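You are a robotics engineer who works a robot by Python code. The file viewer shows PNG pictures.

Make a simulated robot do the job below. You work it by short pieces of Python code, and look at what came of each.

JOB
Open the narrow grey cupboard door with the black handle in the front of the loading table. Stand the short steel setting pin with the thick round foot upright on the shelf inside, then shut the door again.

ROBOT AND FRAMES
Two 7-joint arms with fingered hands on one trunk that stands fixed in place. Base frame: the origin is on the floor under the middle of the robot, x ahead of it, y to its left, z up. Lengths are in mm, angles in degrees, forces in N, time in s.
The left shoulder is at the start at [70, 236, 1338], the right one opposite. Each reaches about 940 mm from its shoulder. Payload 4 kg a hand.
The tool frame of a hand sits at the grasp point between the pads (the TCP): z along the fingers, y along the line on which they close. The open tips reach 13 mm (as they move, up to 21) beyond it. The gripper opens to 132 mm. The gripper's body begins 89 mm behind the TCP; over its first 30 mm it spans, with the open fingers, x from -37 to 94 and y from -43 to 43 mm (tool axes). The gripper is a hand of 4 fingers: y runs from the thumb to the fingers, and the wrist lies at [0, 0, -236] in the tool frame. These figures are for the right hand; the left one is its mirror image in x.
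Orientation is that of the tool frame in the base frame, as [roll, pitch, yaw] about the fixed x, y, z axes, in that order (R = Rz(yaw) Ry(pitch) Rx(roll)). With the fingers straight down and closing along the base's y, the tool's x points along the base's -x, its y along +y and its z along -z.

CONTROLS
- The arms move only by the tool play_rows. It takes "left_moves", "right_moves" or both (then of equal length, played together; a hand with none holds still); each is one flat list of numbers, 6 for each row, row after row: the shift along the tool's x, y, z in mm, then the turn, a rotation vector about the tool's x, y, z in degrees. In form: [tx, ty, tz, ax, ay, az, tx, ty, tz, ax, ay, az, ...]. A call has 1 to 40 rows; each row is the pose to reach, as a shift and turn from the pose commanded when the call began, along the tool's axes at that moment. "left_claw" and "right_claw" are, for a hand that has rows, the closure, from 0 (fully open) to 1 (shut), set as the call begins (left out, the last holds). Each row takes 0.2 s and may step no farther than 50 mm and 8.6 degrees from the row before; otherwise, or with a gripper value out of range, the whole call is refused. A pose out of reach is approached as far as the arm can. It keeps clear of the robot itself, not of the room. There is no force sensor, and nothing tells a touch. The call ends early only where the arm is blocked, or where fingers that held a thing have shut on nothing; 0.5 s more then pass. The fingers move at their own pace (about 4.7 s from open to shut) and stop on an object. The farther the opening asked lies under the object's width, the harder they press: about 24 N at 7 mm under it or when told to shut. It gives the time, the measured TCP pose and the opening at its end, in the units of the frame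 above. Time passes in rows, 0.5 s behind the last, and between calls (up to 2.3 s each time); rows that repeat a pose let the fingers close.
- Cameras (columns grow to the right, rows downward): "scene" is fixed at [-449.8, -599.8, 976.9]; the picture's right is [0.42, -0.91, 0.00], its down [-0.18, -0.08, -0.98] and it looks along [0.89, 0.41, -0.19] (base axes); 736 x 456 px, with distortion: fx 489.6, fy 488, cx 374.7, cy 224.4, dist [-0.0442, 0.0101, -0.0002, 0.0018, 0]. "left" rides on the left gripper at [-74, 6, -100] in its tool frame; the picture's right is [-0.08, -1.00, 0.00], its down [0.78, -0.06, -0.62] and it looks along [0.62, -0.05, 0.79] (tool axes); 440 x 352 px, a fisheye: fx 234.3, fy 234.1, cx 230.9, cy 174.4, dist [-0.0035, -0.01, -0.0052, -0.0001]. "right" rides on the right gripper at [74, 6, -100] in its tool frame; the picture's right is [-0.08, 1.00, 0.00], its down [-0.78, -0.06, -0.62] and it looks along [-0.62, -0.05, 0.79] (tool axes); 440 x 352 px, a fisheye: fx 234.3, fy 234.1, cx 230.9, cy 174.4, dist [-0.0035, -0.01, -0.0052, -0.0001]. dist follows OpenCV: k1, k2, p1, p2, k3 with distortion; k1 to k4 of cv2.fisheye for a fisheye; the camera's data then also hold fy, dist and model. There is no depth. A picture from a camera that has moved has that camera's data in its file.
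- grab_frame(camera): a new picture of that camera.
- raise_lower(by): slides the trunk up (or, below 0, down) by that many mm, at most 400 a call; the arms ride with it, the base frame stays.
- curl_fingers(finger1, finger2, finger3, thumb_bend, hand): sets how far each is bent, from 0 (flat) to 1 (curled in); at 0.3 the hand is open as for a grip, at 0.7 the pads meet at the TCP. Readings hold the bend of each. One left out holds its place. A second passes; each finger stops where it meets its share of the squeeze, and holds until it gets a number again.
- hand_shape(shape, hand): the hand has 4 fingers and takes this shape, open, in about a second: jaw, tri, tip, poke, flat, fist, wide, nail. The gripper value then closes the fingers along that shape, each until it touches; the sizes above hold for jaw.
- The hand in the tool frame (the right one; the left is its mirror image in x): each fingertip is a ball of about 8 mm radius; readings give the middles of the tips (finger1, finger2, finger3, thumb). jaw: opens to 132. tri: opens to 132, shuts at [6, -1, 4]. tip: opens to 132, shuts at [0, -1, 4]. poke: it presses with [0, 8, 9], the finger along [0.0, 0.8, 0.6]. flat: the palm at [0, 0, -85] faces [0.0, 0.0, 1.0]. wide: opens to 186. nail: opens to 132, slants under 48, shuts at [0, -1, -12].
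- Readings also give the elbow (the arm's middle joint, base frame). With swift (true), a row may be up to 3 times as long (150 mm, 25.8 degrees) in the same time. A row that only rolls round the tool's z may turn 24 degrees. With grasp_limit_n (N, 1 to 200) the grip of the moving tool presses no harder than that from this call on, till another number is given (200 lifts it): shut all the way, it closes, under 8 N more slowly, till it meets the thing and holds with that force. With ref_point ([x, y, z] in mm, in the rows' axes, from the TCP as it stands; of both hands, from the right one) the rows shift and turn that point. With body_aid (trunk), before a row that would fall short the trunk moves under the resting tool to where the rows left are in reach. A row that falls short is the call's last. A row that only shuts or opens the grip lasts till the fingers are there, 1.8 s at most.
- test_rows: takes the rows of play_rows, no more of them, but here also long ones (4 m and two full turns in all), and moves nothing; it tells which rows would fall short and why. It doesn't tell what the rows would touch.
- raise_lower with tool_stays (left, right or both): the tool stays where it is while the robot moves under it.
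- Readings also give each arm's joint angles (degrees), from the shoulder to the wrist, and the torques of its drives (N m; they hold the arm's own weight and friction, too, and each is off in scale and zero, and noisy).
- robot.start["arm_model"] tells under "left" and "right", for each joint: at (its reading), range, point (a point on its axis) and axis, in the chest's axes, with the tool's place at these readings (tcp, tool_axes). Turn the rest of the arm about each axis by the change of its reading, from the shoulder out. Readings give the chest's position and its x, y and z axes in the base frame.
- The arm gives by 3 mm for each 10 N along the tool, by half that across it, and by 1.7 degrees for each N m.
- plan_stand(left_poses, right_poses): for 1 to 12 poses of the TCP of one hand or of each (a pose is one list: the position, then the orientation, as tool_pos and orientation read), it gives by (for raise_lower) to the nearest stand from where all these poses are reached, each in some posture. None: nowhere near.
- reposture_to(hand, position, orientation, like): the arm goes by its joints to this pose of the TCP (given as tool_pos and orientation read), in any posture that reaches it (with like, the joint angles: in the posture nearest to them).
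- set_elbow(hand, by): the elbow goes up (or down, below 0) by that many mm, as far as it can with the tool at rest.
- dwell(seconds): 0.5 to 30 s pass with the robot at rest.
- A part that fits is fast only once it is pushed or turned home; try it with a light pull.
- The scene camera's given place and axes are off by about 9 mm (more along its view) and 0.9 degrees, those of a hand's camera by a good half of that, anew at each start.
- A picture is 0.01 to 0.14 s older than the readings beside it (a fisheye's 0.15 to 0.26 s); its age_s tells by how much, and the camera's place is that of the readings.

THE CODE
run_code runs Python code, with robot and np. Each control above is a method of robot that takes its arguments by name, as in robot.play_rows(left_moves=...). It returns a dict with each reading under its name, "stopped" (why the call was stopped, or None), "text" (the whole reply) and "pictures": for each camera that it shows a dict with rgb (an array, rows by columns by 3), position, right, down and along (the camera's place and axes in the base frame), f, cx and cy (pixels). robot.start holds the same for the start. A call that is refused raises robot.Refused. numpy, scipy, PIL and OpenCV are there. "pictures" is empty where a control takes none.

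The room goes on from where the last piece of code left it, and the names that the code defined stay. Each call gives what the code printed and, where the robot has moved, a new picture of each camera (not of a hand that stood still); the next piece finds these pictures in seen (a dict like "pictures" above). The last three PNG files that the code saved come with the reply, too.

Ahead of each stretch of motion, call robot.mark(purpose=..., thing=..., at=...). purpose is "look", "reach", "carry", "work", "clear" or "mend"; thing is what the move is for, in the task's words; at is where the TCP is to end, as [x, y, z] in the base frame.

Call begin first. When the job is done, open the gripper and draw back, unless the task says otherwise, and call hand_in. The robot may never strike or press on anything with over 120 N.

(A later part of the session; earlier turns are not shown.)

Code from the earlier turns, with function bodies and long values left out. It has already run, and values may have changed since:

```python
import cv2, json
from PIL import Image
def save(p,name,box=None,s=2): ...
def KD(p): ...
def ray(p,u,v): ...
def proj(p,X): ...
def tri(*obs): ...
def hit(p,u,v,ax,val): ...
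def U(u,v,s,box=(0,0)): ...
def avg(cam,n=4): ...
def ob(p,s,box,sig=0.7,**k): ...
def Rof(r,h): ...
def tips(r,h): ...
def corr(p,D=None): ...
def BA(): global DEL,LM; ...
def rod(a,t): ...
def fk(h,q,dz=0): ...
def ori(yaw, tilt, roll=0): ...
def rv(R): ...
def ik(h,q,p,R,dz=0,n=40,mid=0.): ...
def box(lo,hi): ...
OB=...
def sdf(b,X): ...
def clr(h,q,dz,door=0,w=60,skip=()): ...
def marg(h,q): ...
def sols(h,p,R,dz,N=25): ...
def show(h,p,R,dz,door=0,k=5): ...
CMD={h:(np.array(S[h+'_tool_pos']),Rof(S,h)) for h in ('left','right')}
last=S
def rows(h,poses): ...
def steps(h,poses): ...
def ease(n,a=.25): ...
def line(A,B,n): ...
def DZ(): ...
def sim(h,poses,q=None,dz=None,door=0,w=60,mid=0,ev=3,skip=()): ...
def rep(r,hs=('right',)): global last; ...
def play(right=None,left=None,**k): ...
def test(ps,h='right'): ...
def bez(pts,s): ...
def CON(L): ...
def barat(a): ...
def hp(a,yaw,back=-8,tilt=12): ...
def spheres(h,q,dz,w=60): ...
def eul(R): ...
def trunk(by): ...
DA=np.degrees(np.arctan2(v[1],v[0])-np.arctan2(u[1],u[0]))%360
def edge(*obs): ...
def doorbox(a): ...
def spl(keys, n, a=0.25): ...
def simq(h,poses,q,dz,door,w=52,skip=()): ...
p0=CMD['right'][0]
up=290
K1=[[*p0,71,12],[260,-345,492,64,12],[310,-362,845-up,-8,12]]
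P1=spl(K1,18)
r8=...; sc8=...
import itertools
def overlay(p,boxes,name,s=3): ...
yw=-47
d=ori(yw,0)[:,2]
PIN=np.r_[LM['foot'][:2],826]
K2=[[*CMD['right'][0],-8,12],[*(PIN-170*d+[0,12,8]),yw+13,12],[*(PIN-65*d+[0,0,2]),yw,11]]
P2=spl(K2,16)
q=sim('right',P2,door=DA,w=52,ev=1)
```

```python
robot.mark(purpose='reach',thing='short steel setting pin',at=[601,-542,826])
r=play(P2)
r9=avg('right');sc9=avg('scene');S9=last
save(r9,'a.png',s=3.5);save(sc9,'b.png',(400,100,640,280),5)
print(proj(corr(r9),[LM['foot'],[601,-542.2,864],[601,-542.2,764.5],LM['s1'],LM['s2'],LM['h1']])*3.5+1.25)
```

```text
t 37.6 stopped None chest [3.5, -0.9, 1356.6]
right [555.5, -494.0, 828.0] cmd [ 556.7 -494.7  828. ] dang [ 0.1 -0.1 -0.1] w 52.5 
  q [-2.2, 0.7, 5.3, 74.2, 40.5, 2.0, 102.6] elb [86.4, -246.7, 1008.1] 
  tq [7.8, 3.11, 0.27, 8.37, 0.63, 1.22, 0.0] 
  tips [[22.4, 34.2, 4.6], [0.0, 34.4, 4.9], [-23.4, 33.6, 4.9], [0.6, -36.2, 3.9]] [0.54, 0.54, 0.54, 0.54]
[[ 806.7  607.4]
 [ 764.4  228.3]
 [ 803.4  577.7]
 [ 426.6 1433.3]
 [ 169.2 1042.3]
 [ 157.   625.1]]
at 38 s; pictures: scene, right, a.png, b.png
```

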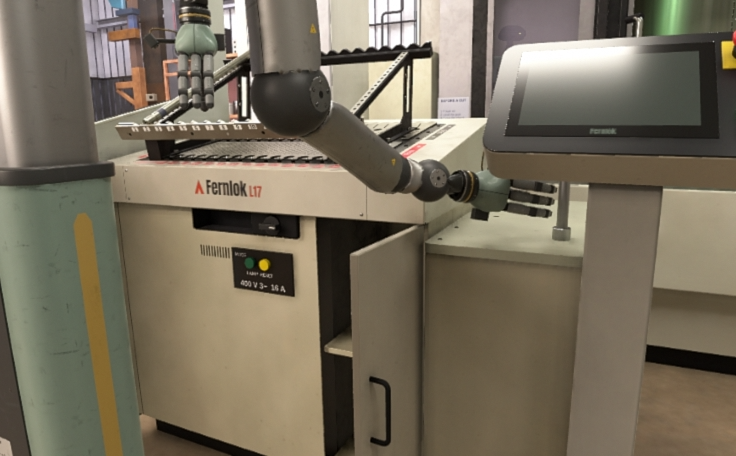

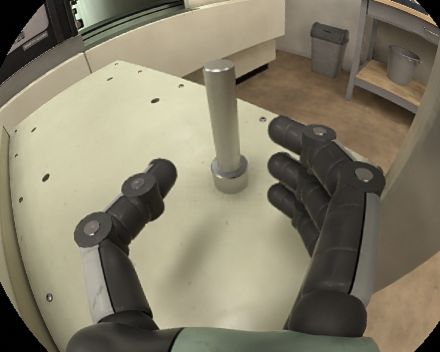

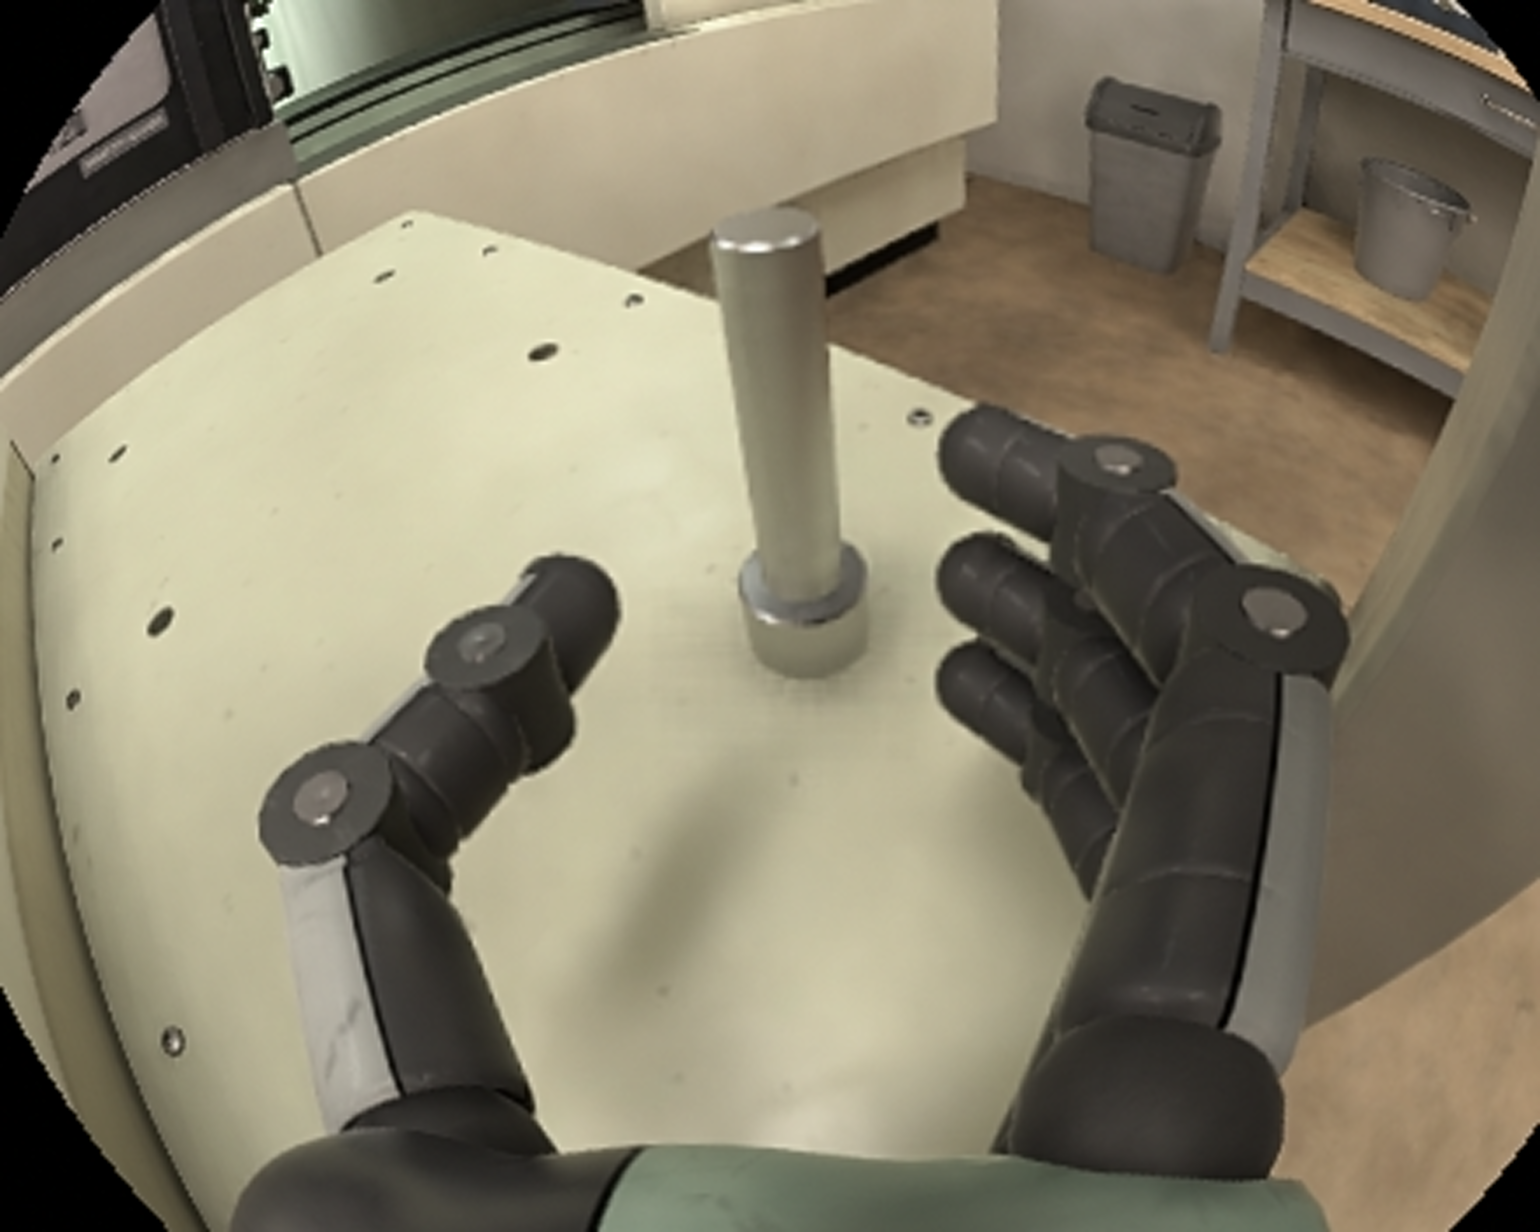

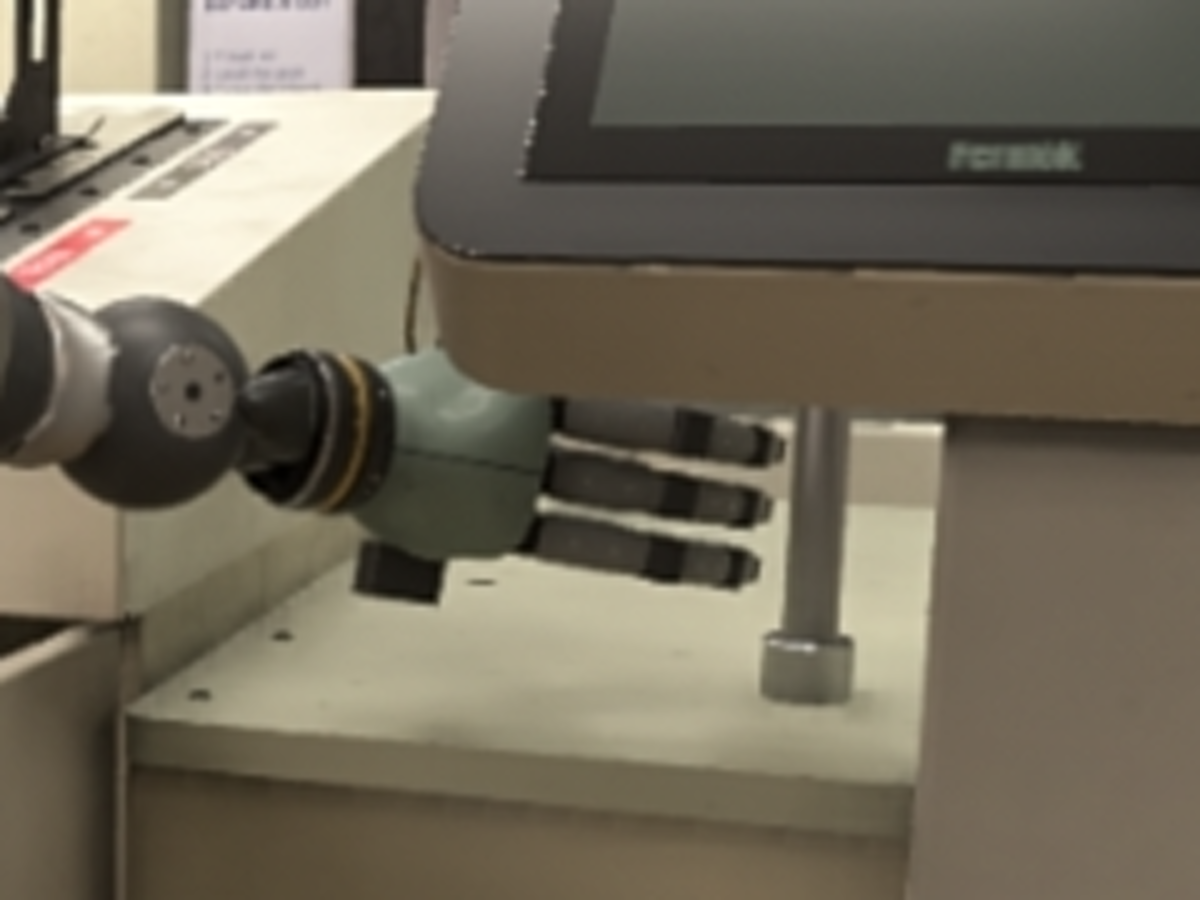

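```python
ob(r9,3.5,(0,0),s2=(173,1041),s3=(73,699),s4=(57,545),s5=(55,458),h1=(160,622),h2=(117,454),foot=(805,607))
BA();print({k:LM[k] for k in ('s2','h1','foot')})
R9=corr(r9);o,dd=ray(R9,*U(766,229,3.5));t=((LM['foot'][:2]-o[:2])@dd[:2])/(dd[:2]@dd[:2]);print('top',o+dd*t)
Rp=ori(-47,6)
ax=np.r_[(LM['foot'][:2]+(o+dd*t)[:2])/2+[.6,-.4],823]
GP=(ax-Rp@[0,-0.7,3],Rp);print(GP[0])
P=line(CMD['right'],GP,7);sim('right',P,door=DA,w=52)
if test(P):
    robot.mark(purpose='reach',thing='short steel setting pin',at=[float(a) for a in GP[0]])
    r=play(P,right_claw=0.68)
    r10=avg('right');sc10=avg('scene');S10=last
    save(r10,'a.png',s=3.5);save(sc10,'b.png',(480,140,640,280),6)
    print(proj(corr(r10),[LM['foot'],[*ax[:2],864]])*3.5+1.25)
```

```text
right {'rt0': (0.6, -1.4), 'rt1': (0.2, -1.4), 'rt2': (1.3, -1.1)}
scene {'rt2': (0.1, 1.2)}
left {'topc': (-1.2, 0.3), 'lt3': (1.6, 0.9), 'lt0': (-2.3, 1.0), 'lt1': (-2.3, 1.5), 'lt2': (-2.6, 2.1)}
right {'rt0_1': (2.5, 1.0), 'rt1_1': (2.4, -0.1), 'rt2_1': (2.1, 1.7), 'rt3_1': (0.6, 2.1)}
left {'rt3_1': (-2.6, 1.1)}
right {}
left {}
right {}
right {}
right {}
{'scene': [-2.0, 4.58, 12.47, -0.22, 0.36, 0.75], 'right': [5.94, -1.83, -5.86, 0.17, 0.14, -0.11], 'left': [6.01, 4.36, 8.03, -0.39, 0.37, -0.11]}
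{'s2': array([ 640.4, -313.6,  740.5]), 'h1': array([ 819.6, -370.7,  740.2]), 'foot': array([ 601.7, -542.3,  752.1])}
top [ 601.2 -542.8  863.8]
[ 599.5 -541.2  823.3]
0 [ 559. -497.  828.] [ -1.   1.   6.  72.  40.   3. 103.] e 0 elb [  95. -244. 1009.] (43, 'box', 'low')
3 [ 582. -522.  825.] [  5.   3.   7.  63.  39.   8. 106.] e 0 elb [ 128. -257. 1014.] (34, 'box', 'low')
6 [ 600. -541.  823.] [  9.   4.   8.  55.  38.  12. 108.] e 0 elb [ 157. -267. 1021.] (27, 'box', 'low')
(np.float64(12.0), np.float64(0.9)) every row is in reach
right fingertips at the last pose, as now bent (base frame): [[579.0, -570.0, 846.0], [578.0, -568.0, 823.0], [576.0, -566.0, 800.0], [628.0, -519.0, 823.0]]
t 39.4 stopped None chest [3.7, -1.1, 1356.6]
right [598.7, -538.5, 822.4] cmd [ 599.5 -541.2  823.3] dang [ 0.1 -0.3 -0.1] w 41.6 
  q [8.5, 4.1, 8.7, 56.3, 37.9, 11.9, 107.2] elb [150.6, -265.5, 1017.4] 
  tq [10.78, 4.82, 0.52, 7.52, 0.9, 1.2, -0.04] 
  tips [[23.0, 29.0, 5.8], [-0.1, 28.5, 4.0], [-23.2, 29.2, 5.7], [0.1, -30.5, 3.5]] [0.57, 0.57, 0.57, 0.57]
[[801.2 819.2]
 [735.9 359.1]]
at 39 s; pictures: scene, right, a.png, b.png
```

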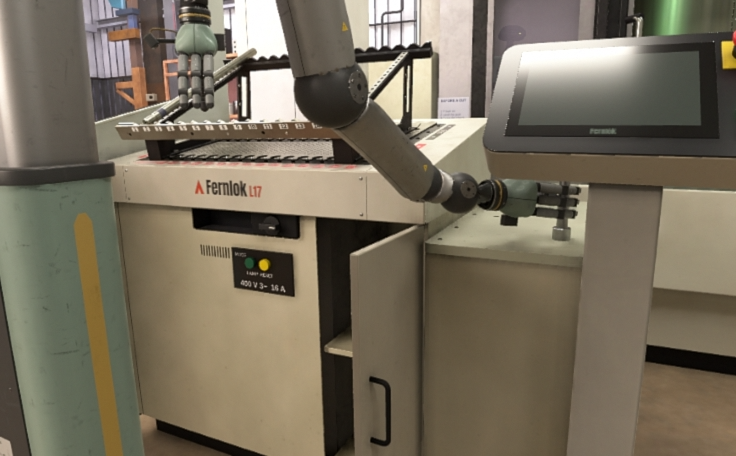

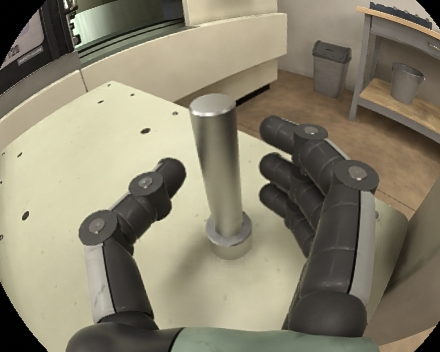

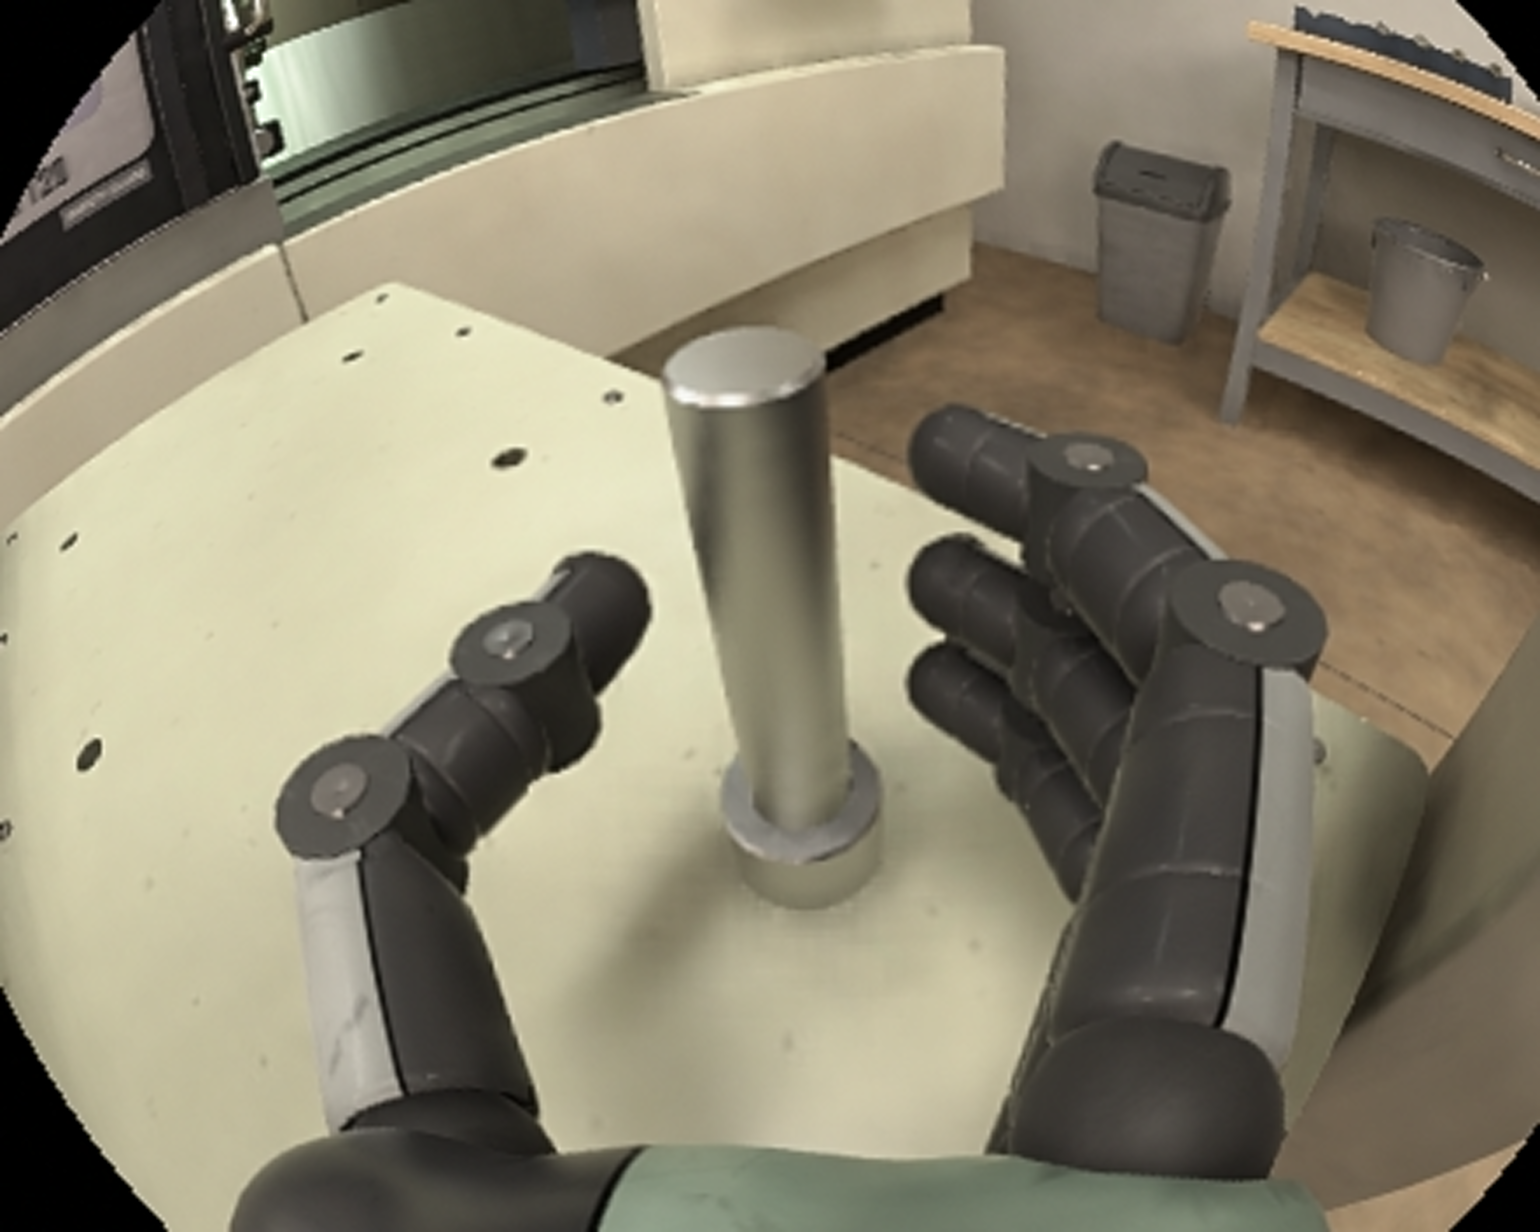

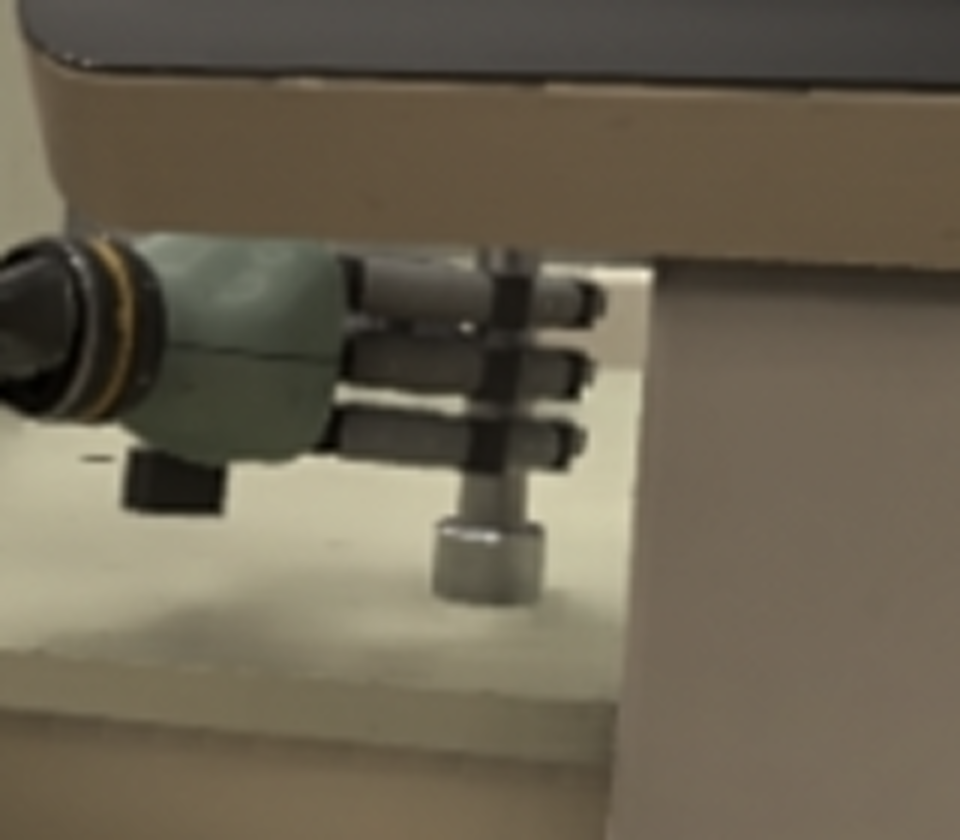

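```python
def toolcam(p,Sx,h='right'):
    q=corr(p);Rt=Rof(Sx,h);q=dict(q)
    q['position']=Rt.T@(q['position']-Sx[h+'_tool_pos'])
    for k in ('right','down','along'): q[k]=Rt.T@q[k]
    return q
TC=toolcam(r10,S10);upT=Rp.T@[0,0,1]
def onlevel(u,v,hz):
    o,dd=ray(TC,u,v);return o+dd*(hz-o@upT)/(dd@upT)
a=onlevel(*U(745,366,3.5),864-823);b=onlevel(*U(801,798,3.5),764.3-823)
print('top',a,'foot top',b,'at x=0',a+(b-a)*a[0]/(a[0]-b[0]))
r=play([GP],right_claw=1.0)
r11=avg('right');sc11=avg('scene');S11=last
save(r11,'a.png',s=3.5);save(sc11,'b.png',(480,140,640,280),6)
```

```text
top [41.2  1.9 -0.1] foot top [-58.    1.2   9.5] at x=0 [0.  1.6 3.9]
t 41.0 stopped None chest [3.8, -1.3, 1356.6]
right [599.1, -538.9, 822.6] cmd [ 599.5 -541.2  823.3] dang [ 0.1 -0.3 -0.1] w 17.8 
  q [8.5, 4.1, 8.7, 56.4, 37.9, 11.8, 107.2] elb [150.6, -265.5, 1017.4] 
  tq [9.96, 4.06, -0.24, 7.89, 0.71, 1.2, -0.05] 
  tips [[23.1, 14.0, 5.4], [-0.6, 15.1, 5.3], [-23.7, 14.8, 5.1], [-0.3, -19.4, 3.0]] [0.66, 0.66, 0.66, 0.64]
at 41 s; pictures: scene, right, a.png, b.png
```

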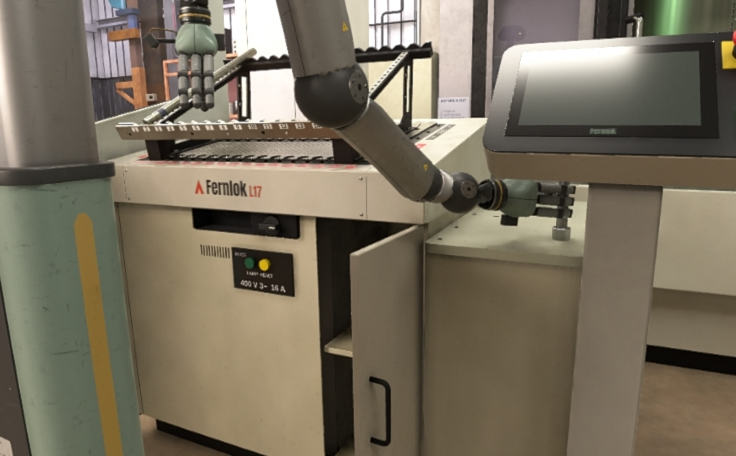

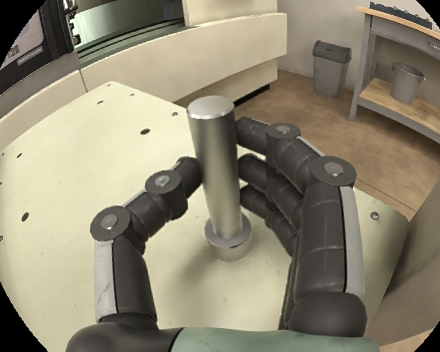

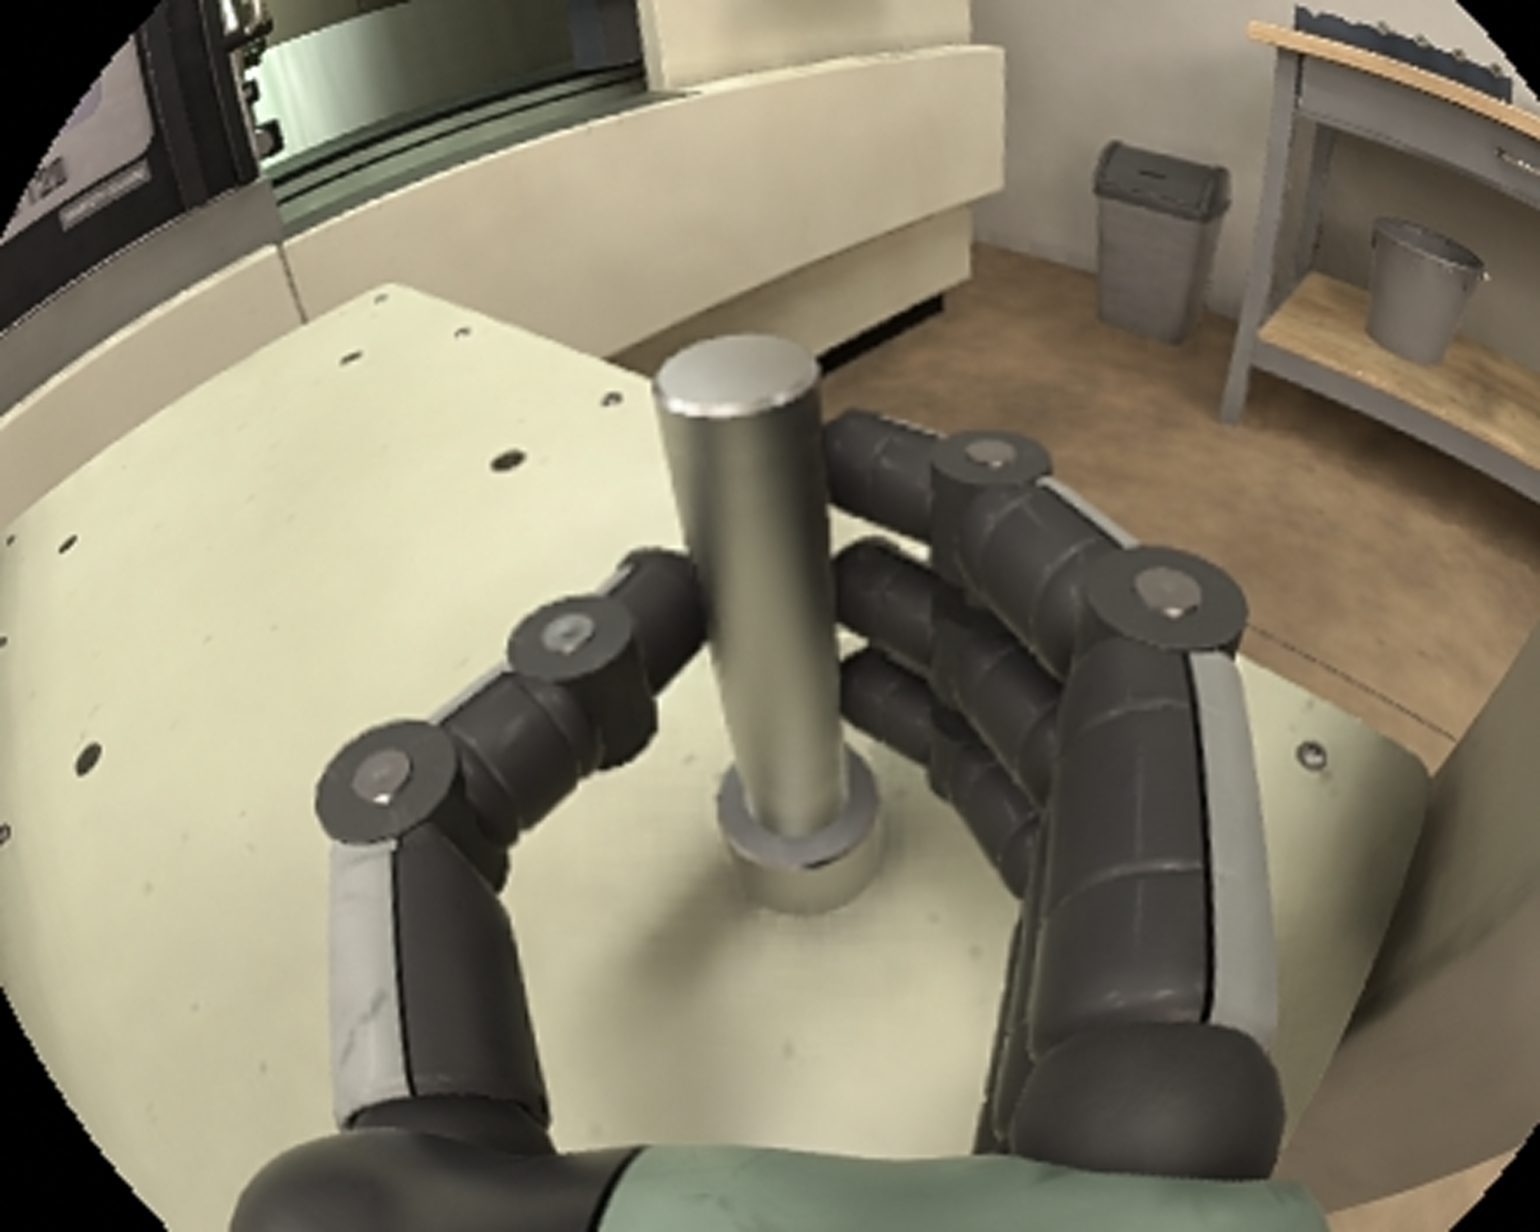

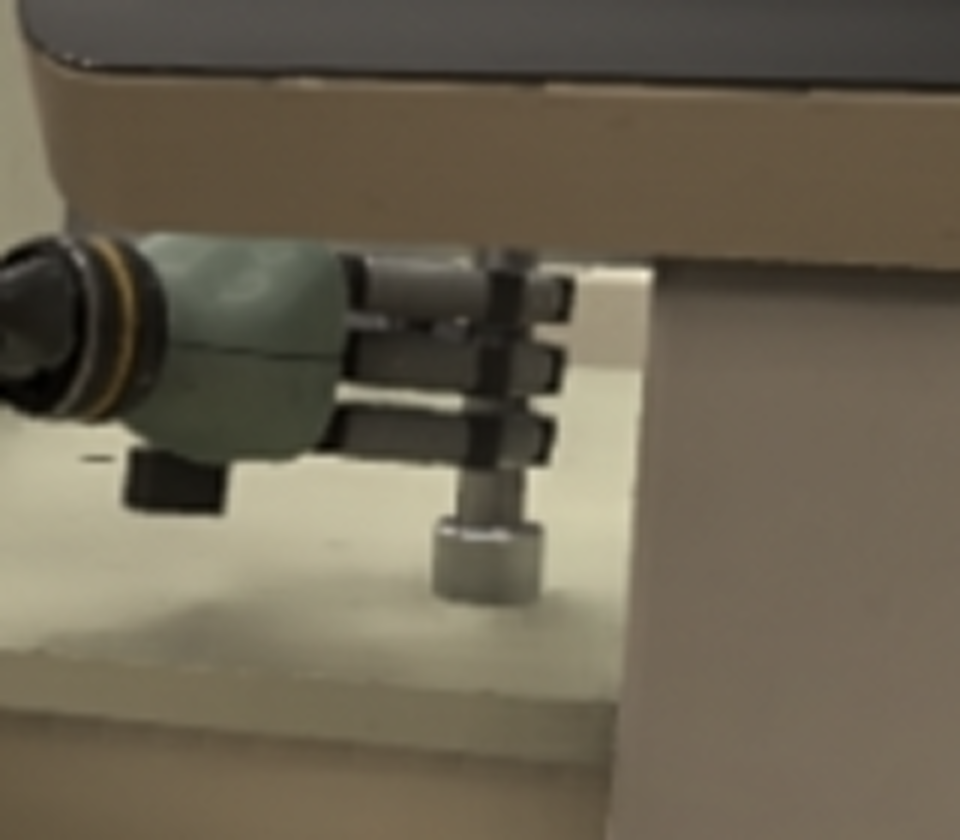

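```python
_sp2=spheres;HOLD=True
def spheres(h,q,dz,w=60):
    X,r,n=_sp2(h,q,dz,w)
    if h=='right' and HOLD:
        t,R,_,_=fk(h,q,dz);X=np.vstack([X,t+R@[32,0,0],t+R@[-66,0,10]]);r=np.r_[r,14,22];n=n+['pintop','pinfoot']
    return X,r,n
K3=[[*GP[0],-47,6],[598,-539.5,838,-47,6],[556,-494,844,-47,6]]
P3=spl(K3,9,.4);q=sim('right',P3,door=DA,w=20)
K4=[K3[-1],[480,-402,848,-34,6],[420,-345,880,-18,6],[400,-270,893,-4,6],[405,-135,890,10,6]]
q=sim('right',spl(K4,24),q,door=DA,w=20,ev=2)
print([clr('right',q,DZ()-d_,DA,20) for d_ in (100,200,330)])
if test(P3):
    robot.mark(purpose='carry',thing='short steel setting pin',at=[600,-135,515])
    r=play(P3)
    r12=avg('right');sc12=avg('scene');S12=last
    save(r12,'a.png',s=3.5);save(sc12,'b.png',(480,140,640,280),6)
```

```text
0 [ 599. -541.  826.] [  9.   4.   9.  56.  38.  12. 107.] e 0 elb [ 155. -266. 1020.] (-1, 'pinfoot', 'low')
3 [ 593. -534.  841.] [  6.   4.   8.  62.  39.   9. 105.] e 0 elb [ 137. -263. 1016.] (14, 'pinfoot', 'low')
6 [ 565. -503.  844.] [  0.   1.   6.  70.  41.   8. 103.] e 0 elb [ 102. -246. 1010.] (17, 'pinfoot', 'low')
8 [ 556. -494.  844.] [ -1.   0.   5.  72.  42.   8. 103.] e 0 elb [  92. -240. 1009.] (17, 'pinfoot', 'low')
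0 [ 555. -492.  844.] [ -2.   0.   5.  73.  42.   8. 103.] e 0 elb [  90. -240. 1009.] (17, 'pinfoot', 'low')
2 [ 544. -478.  844.] [ -5.  -0.   4.  76.  42.   8. 103.] e 0 elb [  73. -237. 1008.] (18, 'pinfoot', 'low')
4 [ 523. -451.  845.] [-10.  -0.   2.  81.  41.   9. 102.] e 0 elb [  39. -234. 1009.] (18, 'pinfoot', 'low')
6 [ 493. -416.  847.] [-18.   0.  -2.  88.  39.  10. 102.] e 0 elb [  -7. -237. 1017.] (20, 'pinfoot', 'low')
8 [ 461. -385.  854.] [-26.   3.  -5.  95.  36.  11. 103.] e 0 elb [ -55. -251. 1031.] (28, 'pinfoot', 'low')
10 [ 430. -359.  873.] [-35.   8.  -7. 103.  32.  12. 104.] e 0 elb [-101. -278. 1056.] (55, 'box', 'door')
12 [ 412. -325.  885.] [-40.  12.  -9. 108.  28.  13. 104.] e 0 elb [-126. -302. 1076.] (45, 'pinfoot', 'door')
14 [ 401. -282.  893.] [-43.  15. -12. 111.  25.  15. 103.] e 0 elb [-137. -320. 1089.] (32, 'pinfoot', 'door')
16 [ 400. -236.  893.] [-42.  16. -16. 111.  23.  16. 100.] e 0 elb [-134. -326. 1088.] (38, 'pinfoot', 'door')
18 [ 401. -190.  892.] [-41.  17. -20. 111.  21.  16.  97.] e 0 elb [-127. -325. 1083.] (58, 'pinfoot', 'band')
20 [ 403. -155.  891.] [-39.  16. -23. 110.  20.  15.  95.] e 0 elb [-120. -319. 1076.] (56, 'pinfoot', 'band')
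22 [ 405. -137.  890.] [-38.  15. -24. 109.  19.  15.  93.] e 0 elb [-116. -314. 1072.] (54, 'pinfoot', 'band')
23 [ 405. -135.  890.] [-38.  15. -24. 109.  19.  15.  93.] e 0 elb [-116. -313. 1072.] (54, 'pinfoot', 'band')
[(47, 'hand', 'door'), (39, 'hand', 'door'), (39, 'hand', 'door')]
(np.float64(16.0), np.float64(0.0)) every row is in reach
right fingertips at the last pose, as now bent (base frame): [[550.0, -509.0, 867.0], [548.0, -508.0, 844.0], [546.0, -506.0, 821.0], [572.0, -483.0, 844.0]]
t 43.3 stopped None chest [3.7, -0.6, 1357.0]
right [555.3, -493.7, 843.8] cmd [ 556. -494.  844.] dang [0.1 0.  0.1] w 17.8 
  q [-2.2, 0.7, 4.6, 73.2, 42.4, 7.7, 103.6] elb [91.0, -244.7, 1009.4] 
  tq [10.52, 4.45, 0.64, 10.3, 1.15, 2.91, 0.05] 
  tips [[23.1, 14.0, 5.4], [-0.6, 15.1, 5.3], [-23.7, 14.8, 5.1], [-0.3, -19.4, 3.0]] [0.66, 0.66, 0.66, 0.64]
at 43 s; pictures: scene, right, a.png, b.png
```

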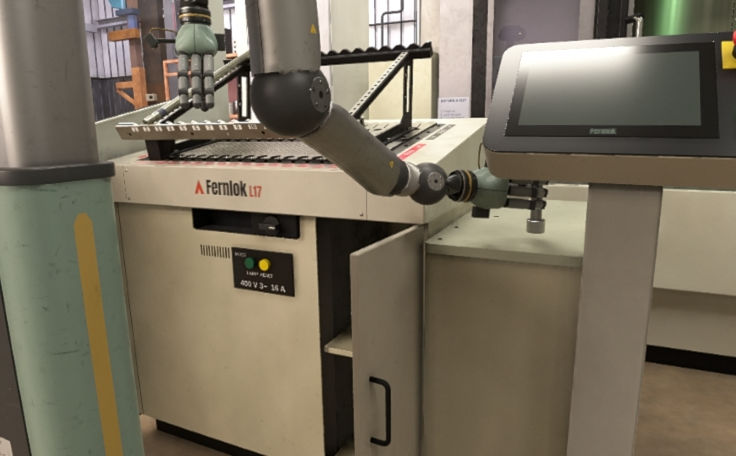

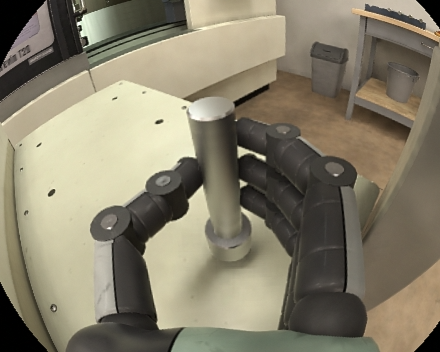

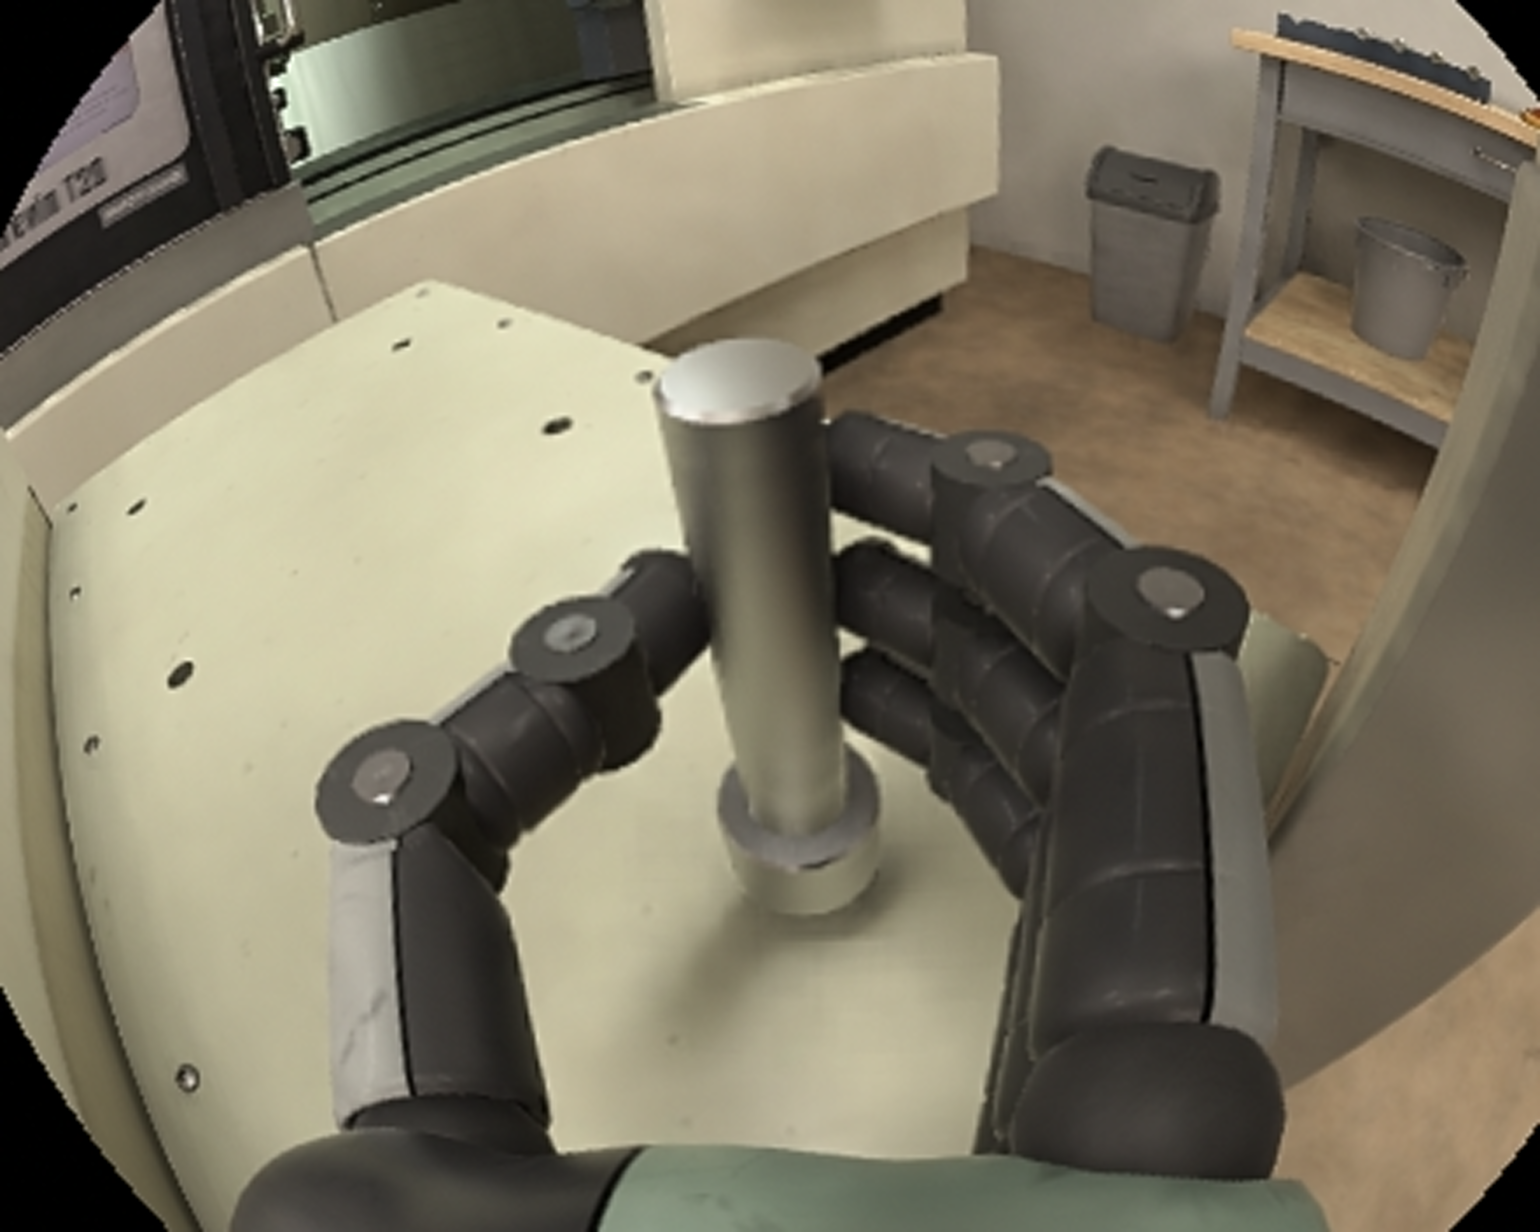

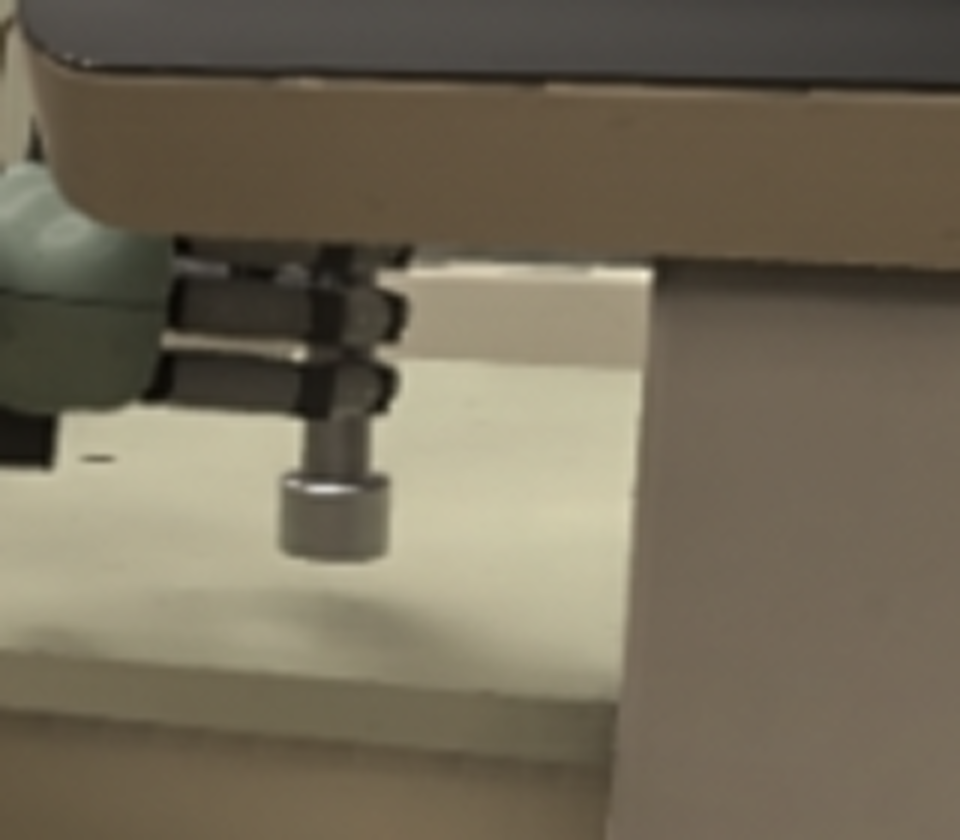

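```python
K4=[K3[-1],[480,-402,848,-34,6],[420,-345,882,-18,6],[400,-270,895,-6,6],[405,-128,890,5,6]]
P4=spl(K4,24);q,o=simq('right',P4[8:],np.array(last['right_joint angles']),DZ(),DA,20);print(o,[clr('right',q,DZ()-d_,DA,20) for d_ in (100,200,320)],clr('left',last['left_joint angles'],DZ()-320,DA,132))
if test(P4):
    robot.mark(purpose='carry',thing='short steel setting pin',at=[600,-135,515])
    r=play(P4)
    r13=avg('right');S13=last
    if not r['stopped'] and np.linalg.norm(CMD['right'][0]-r['right_tool_pos'])<6 and r['right_gripper_width']>14:
        r=trunk(-320)
    r14=avg('right');l14=avg('left');sc14=avg('scene');S14=last
    save(r13,'a.png',s=3.5);save(r14,'b.png',s=3.5);save(l14,'c.png',(100,80,320,300),6)
```

```text
((28, 'pinfoot', 'low', 0), 0, 23, array([-119., -284., 1068.]), array([-38.,  10., -26., 108.,  23.,  16.,  90.])) [(61, 'fing', 'band'), (62, 'hand', 'door'), (62, 'hand', 'door')] (88, 'thumb', 'band')
(np.float64(24.9), np.float64(4.1)) every row is in reach
right fingertips at the last pose, as now bent (base frame): [[413.0, -141.0, 913.0], [411.0, -142.0, 890.0], [409.0, -142.0, 867.0], [406.0, -109.0, 890.0]]
t 48.7 stopped None chest [3.6, -0.9, 1356.6]
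right [404.1, -127.1, 890.0] cmd [ 405. -128.  890.] dang [-0.2  0.  -0. ] w 17.8 
  q [-38.1, 10.5, -26.5, 108.6, 23.9, 15.6, 90.1] elb [-119.3, -282.5, 1066.6] 
  tq [-1.94, 0.25, -1.08, 11.24, 0.06, 2.86, 0.01] 
  tips [[23.1, 14.0, 5.4], [-0.6, 15.1, 5.3], [-23.7, 14.8, 5.1], [-0.3, -19.4, 3.0]] [0.66, 0.66, 0.66, 0.64]
t 53.0 stopped None chest [2.2, -0.3, 1036.5]
right [404.1, -128.1, 570.9] cmd [ 405. -128.  570.] dang [-0.2  0.  -0. ] w 17.6 
  q [-38.1, 10.8, -26.7, 108.9, 24.1, 15.4, 90.2] elb [-120.3, -284.9, 750.9] 
  tq [-1.59, -0.55, -0.89, 10.62, 0.01, 2.85, -0.01] 
  tips [[23.1, 14.0, 5.4], [-0.6, 15.1, 5.3], [-23.7, 14.8, 5.1], [-0.3, -19.4, 3.0]] [0.66, 0.66, 0.66, 0.64]
left [326.4, 130.3, 701.0] cmd [330. 130. 700.] dang [-0.1 -0.1 -0.1] w 131.7 
  q [108.9, 30.4, -116.0, 140.3, -67.2, -1.6, 53.9] elb [371.7, 385.1, 1126.1] 
  tq [15.38, -1.43, 2.78, 1.07, 0.11, -0.51, 0.04] 
  tips [[-22.8, 74.2, 4.8], [0.3, 74.5, 5.0], [23.4, 74.8, 4.7], [0.1, -75.0, 4.0]] [0.3, 0.3, 0.3, 0.3]
at 53 s; pictures: scene, right, left, a.png, b.png, c.png
```

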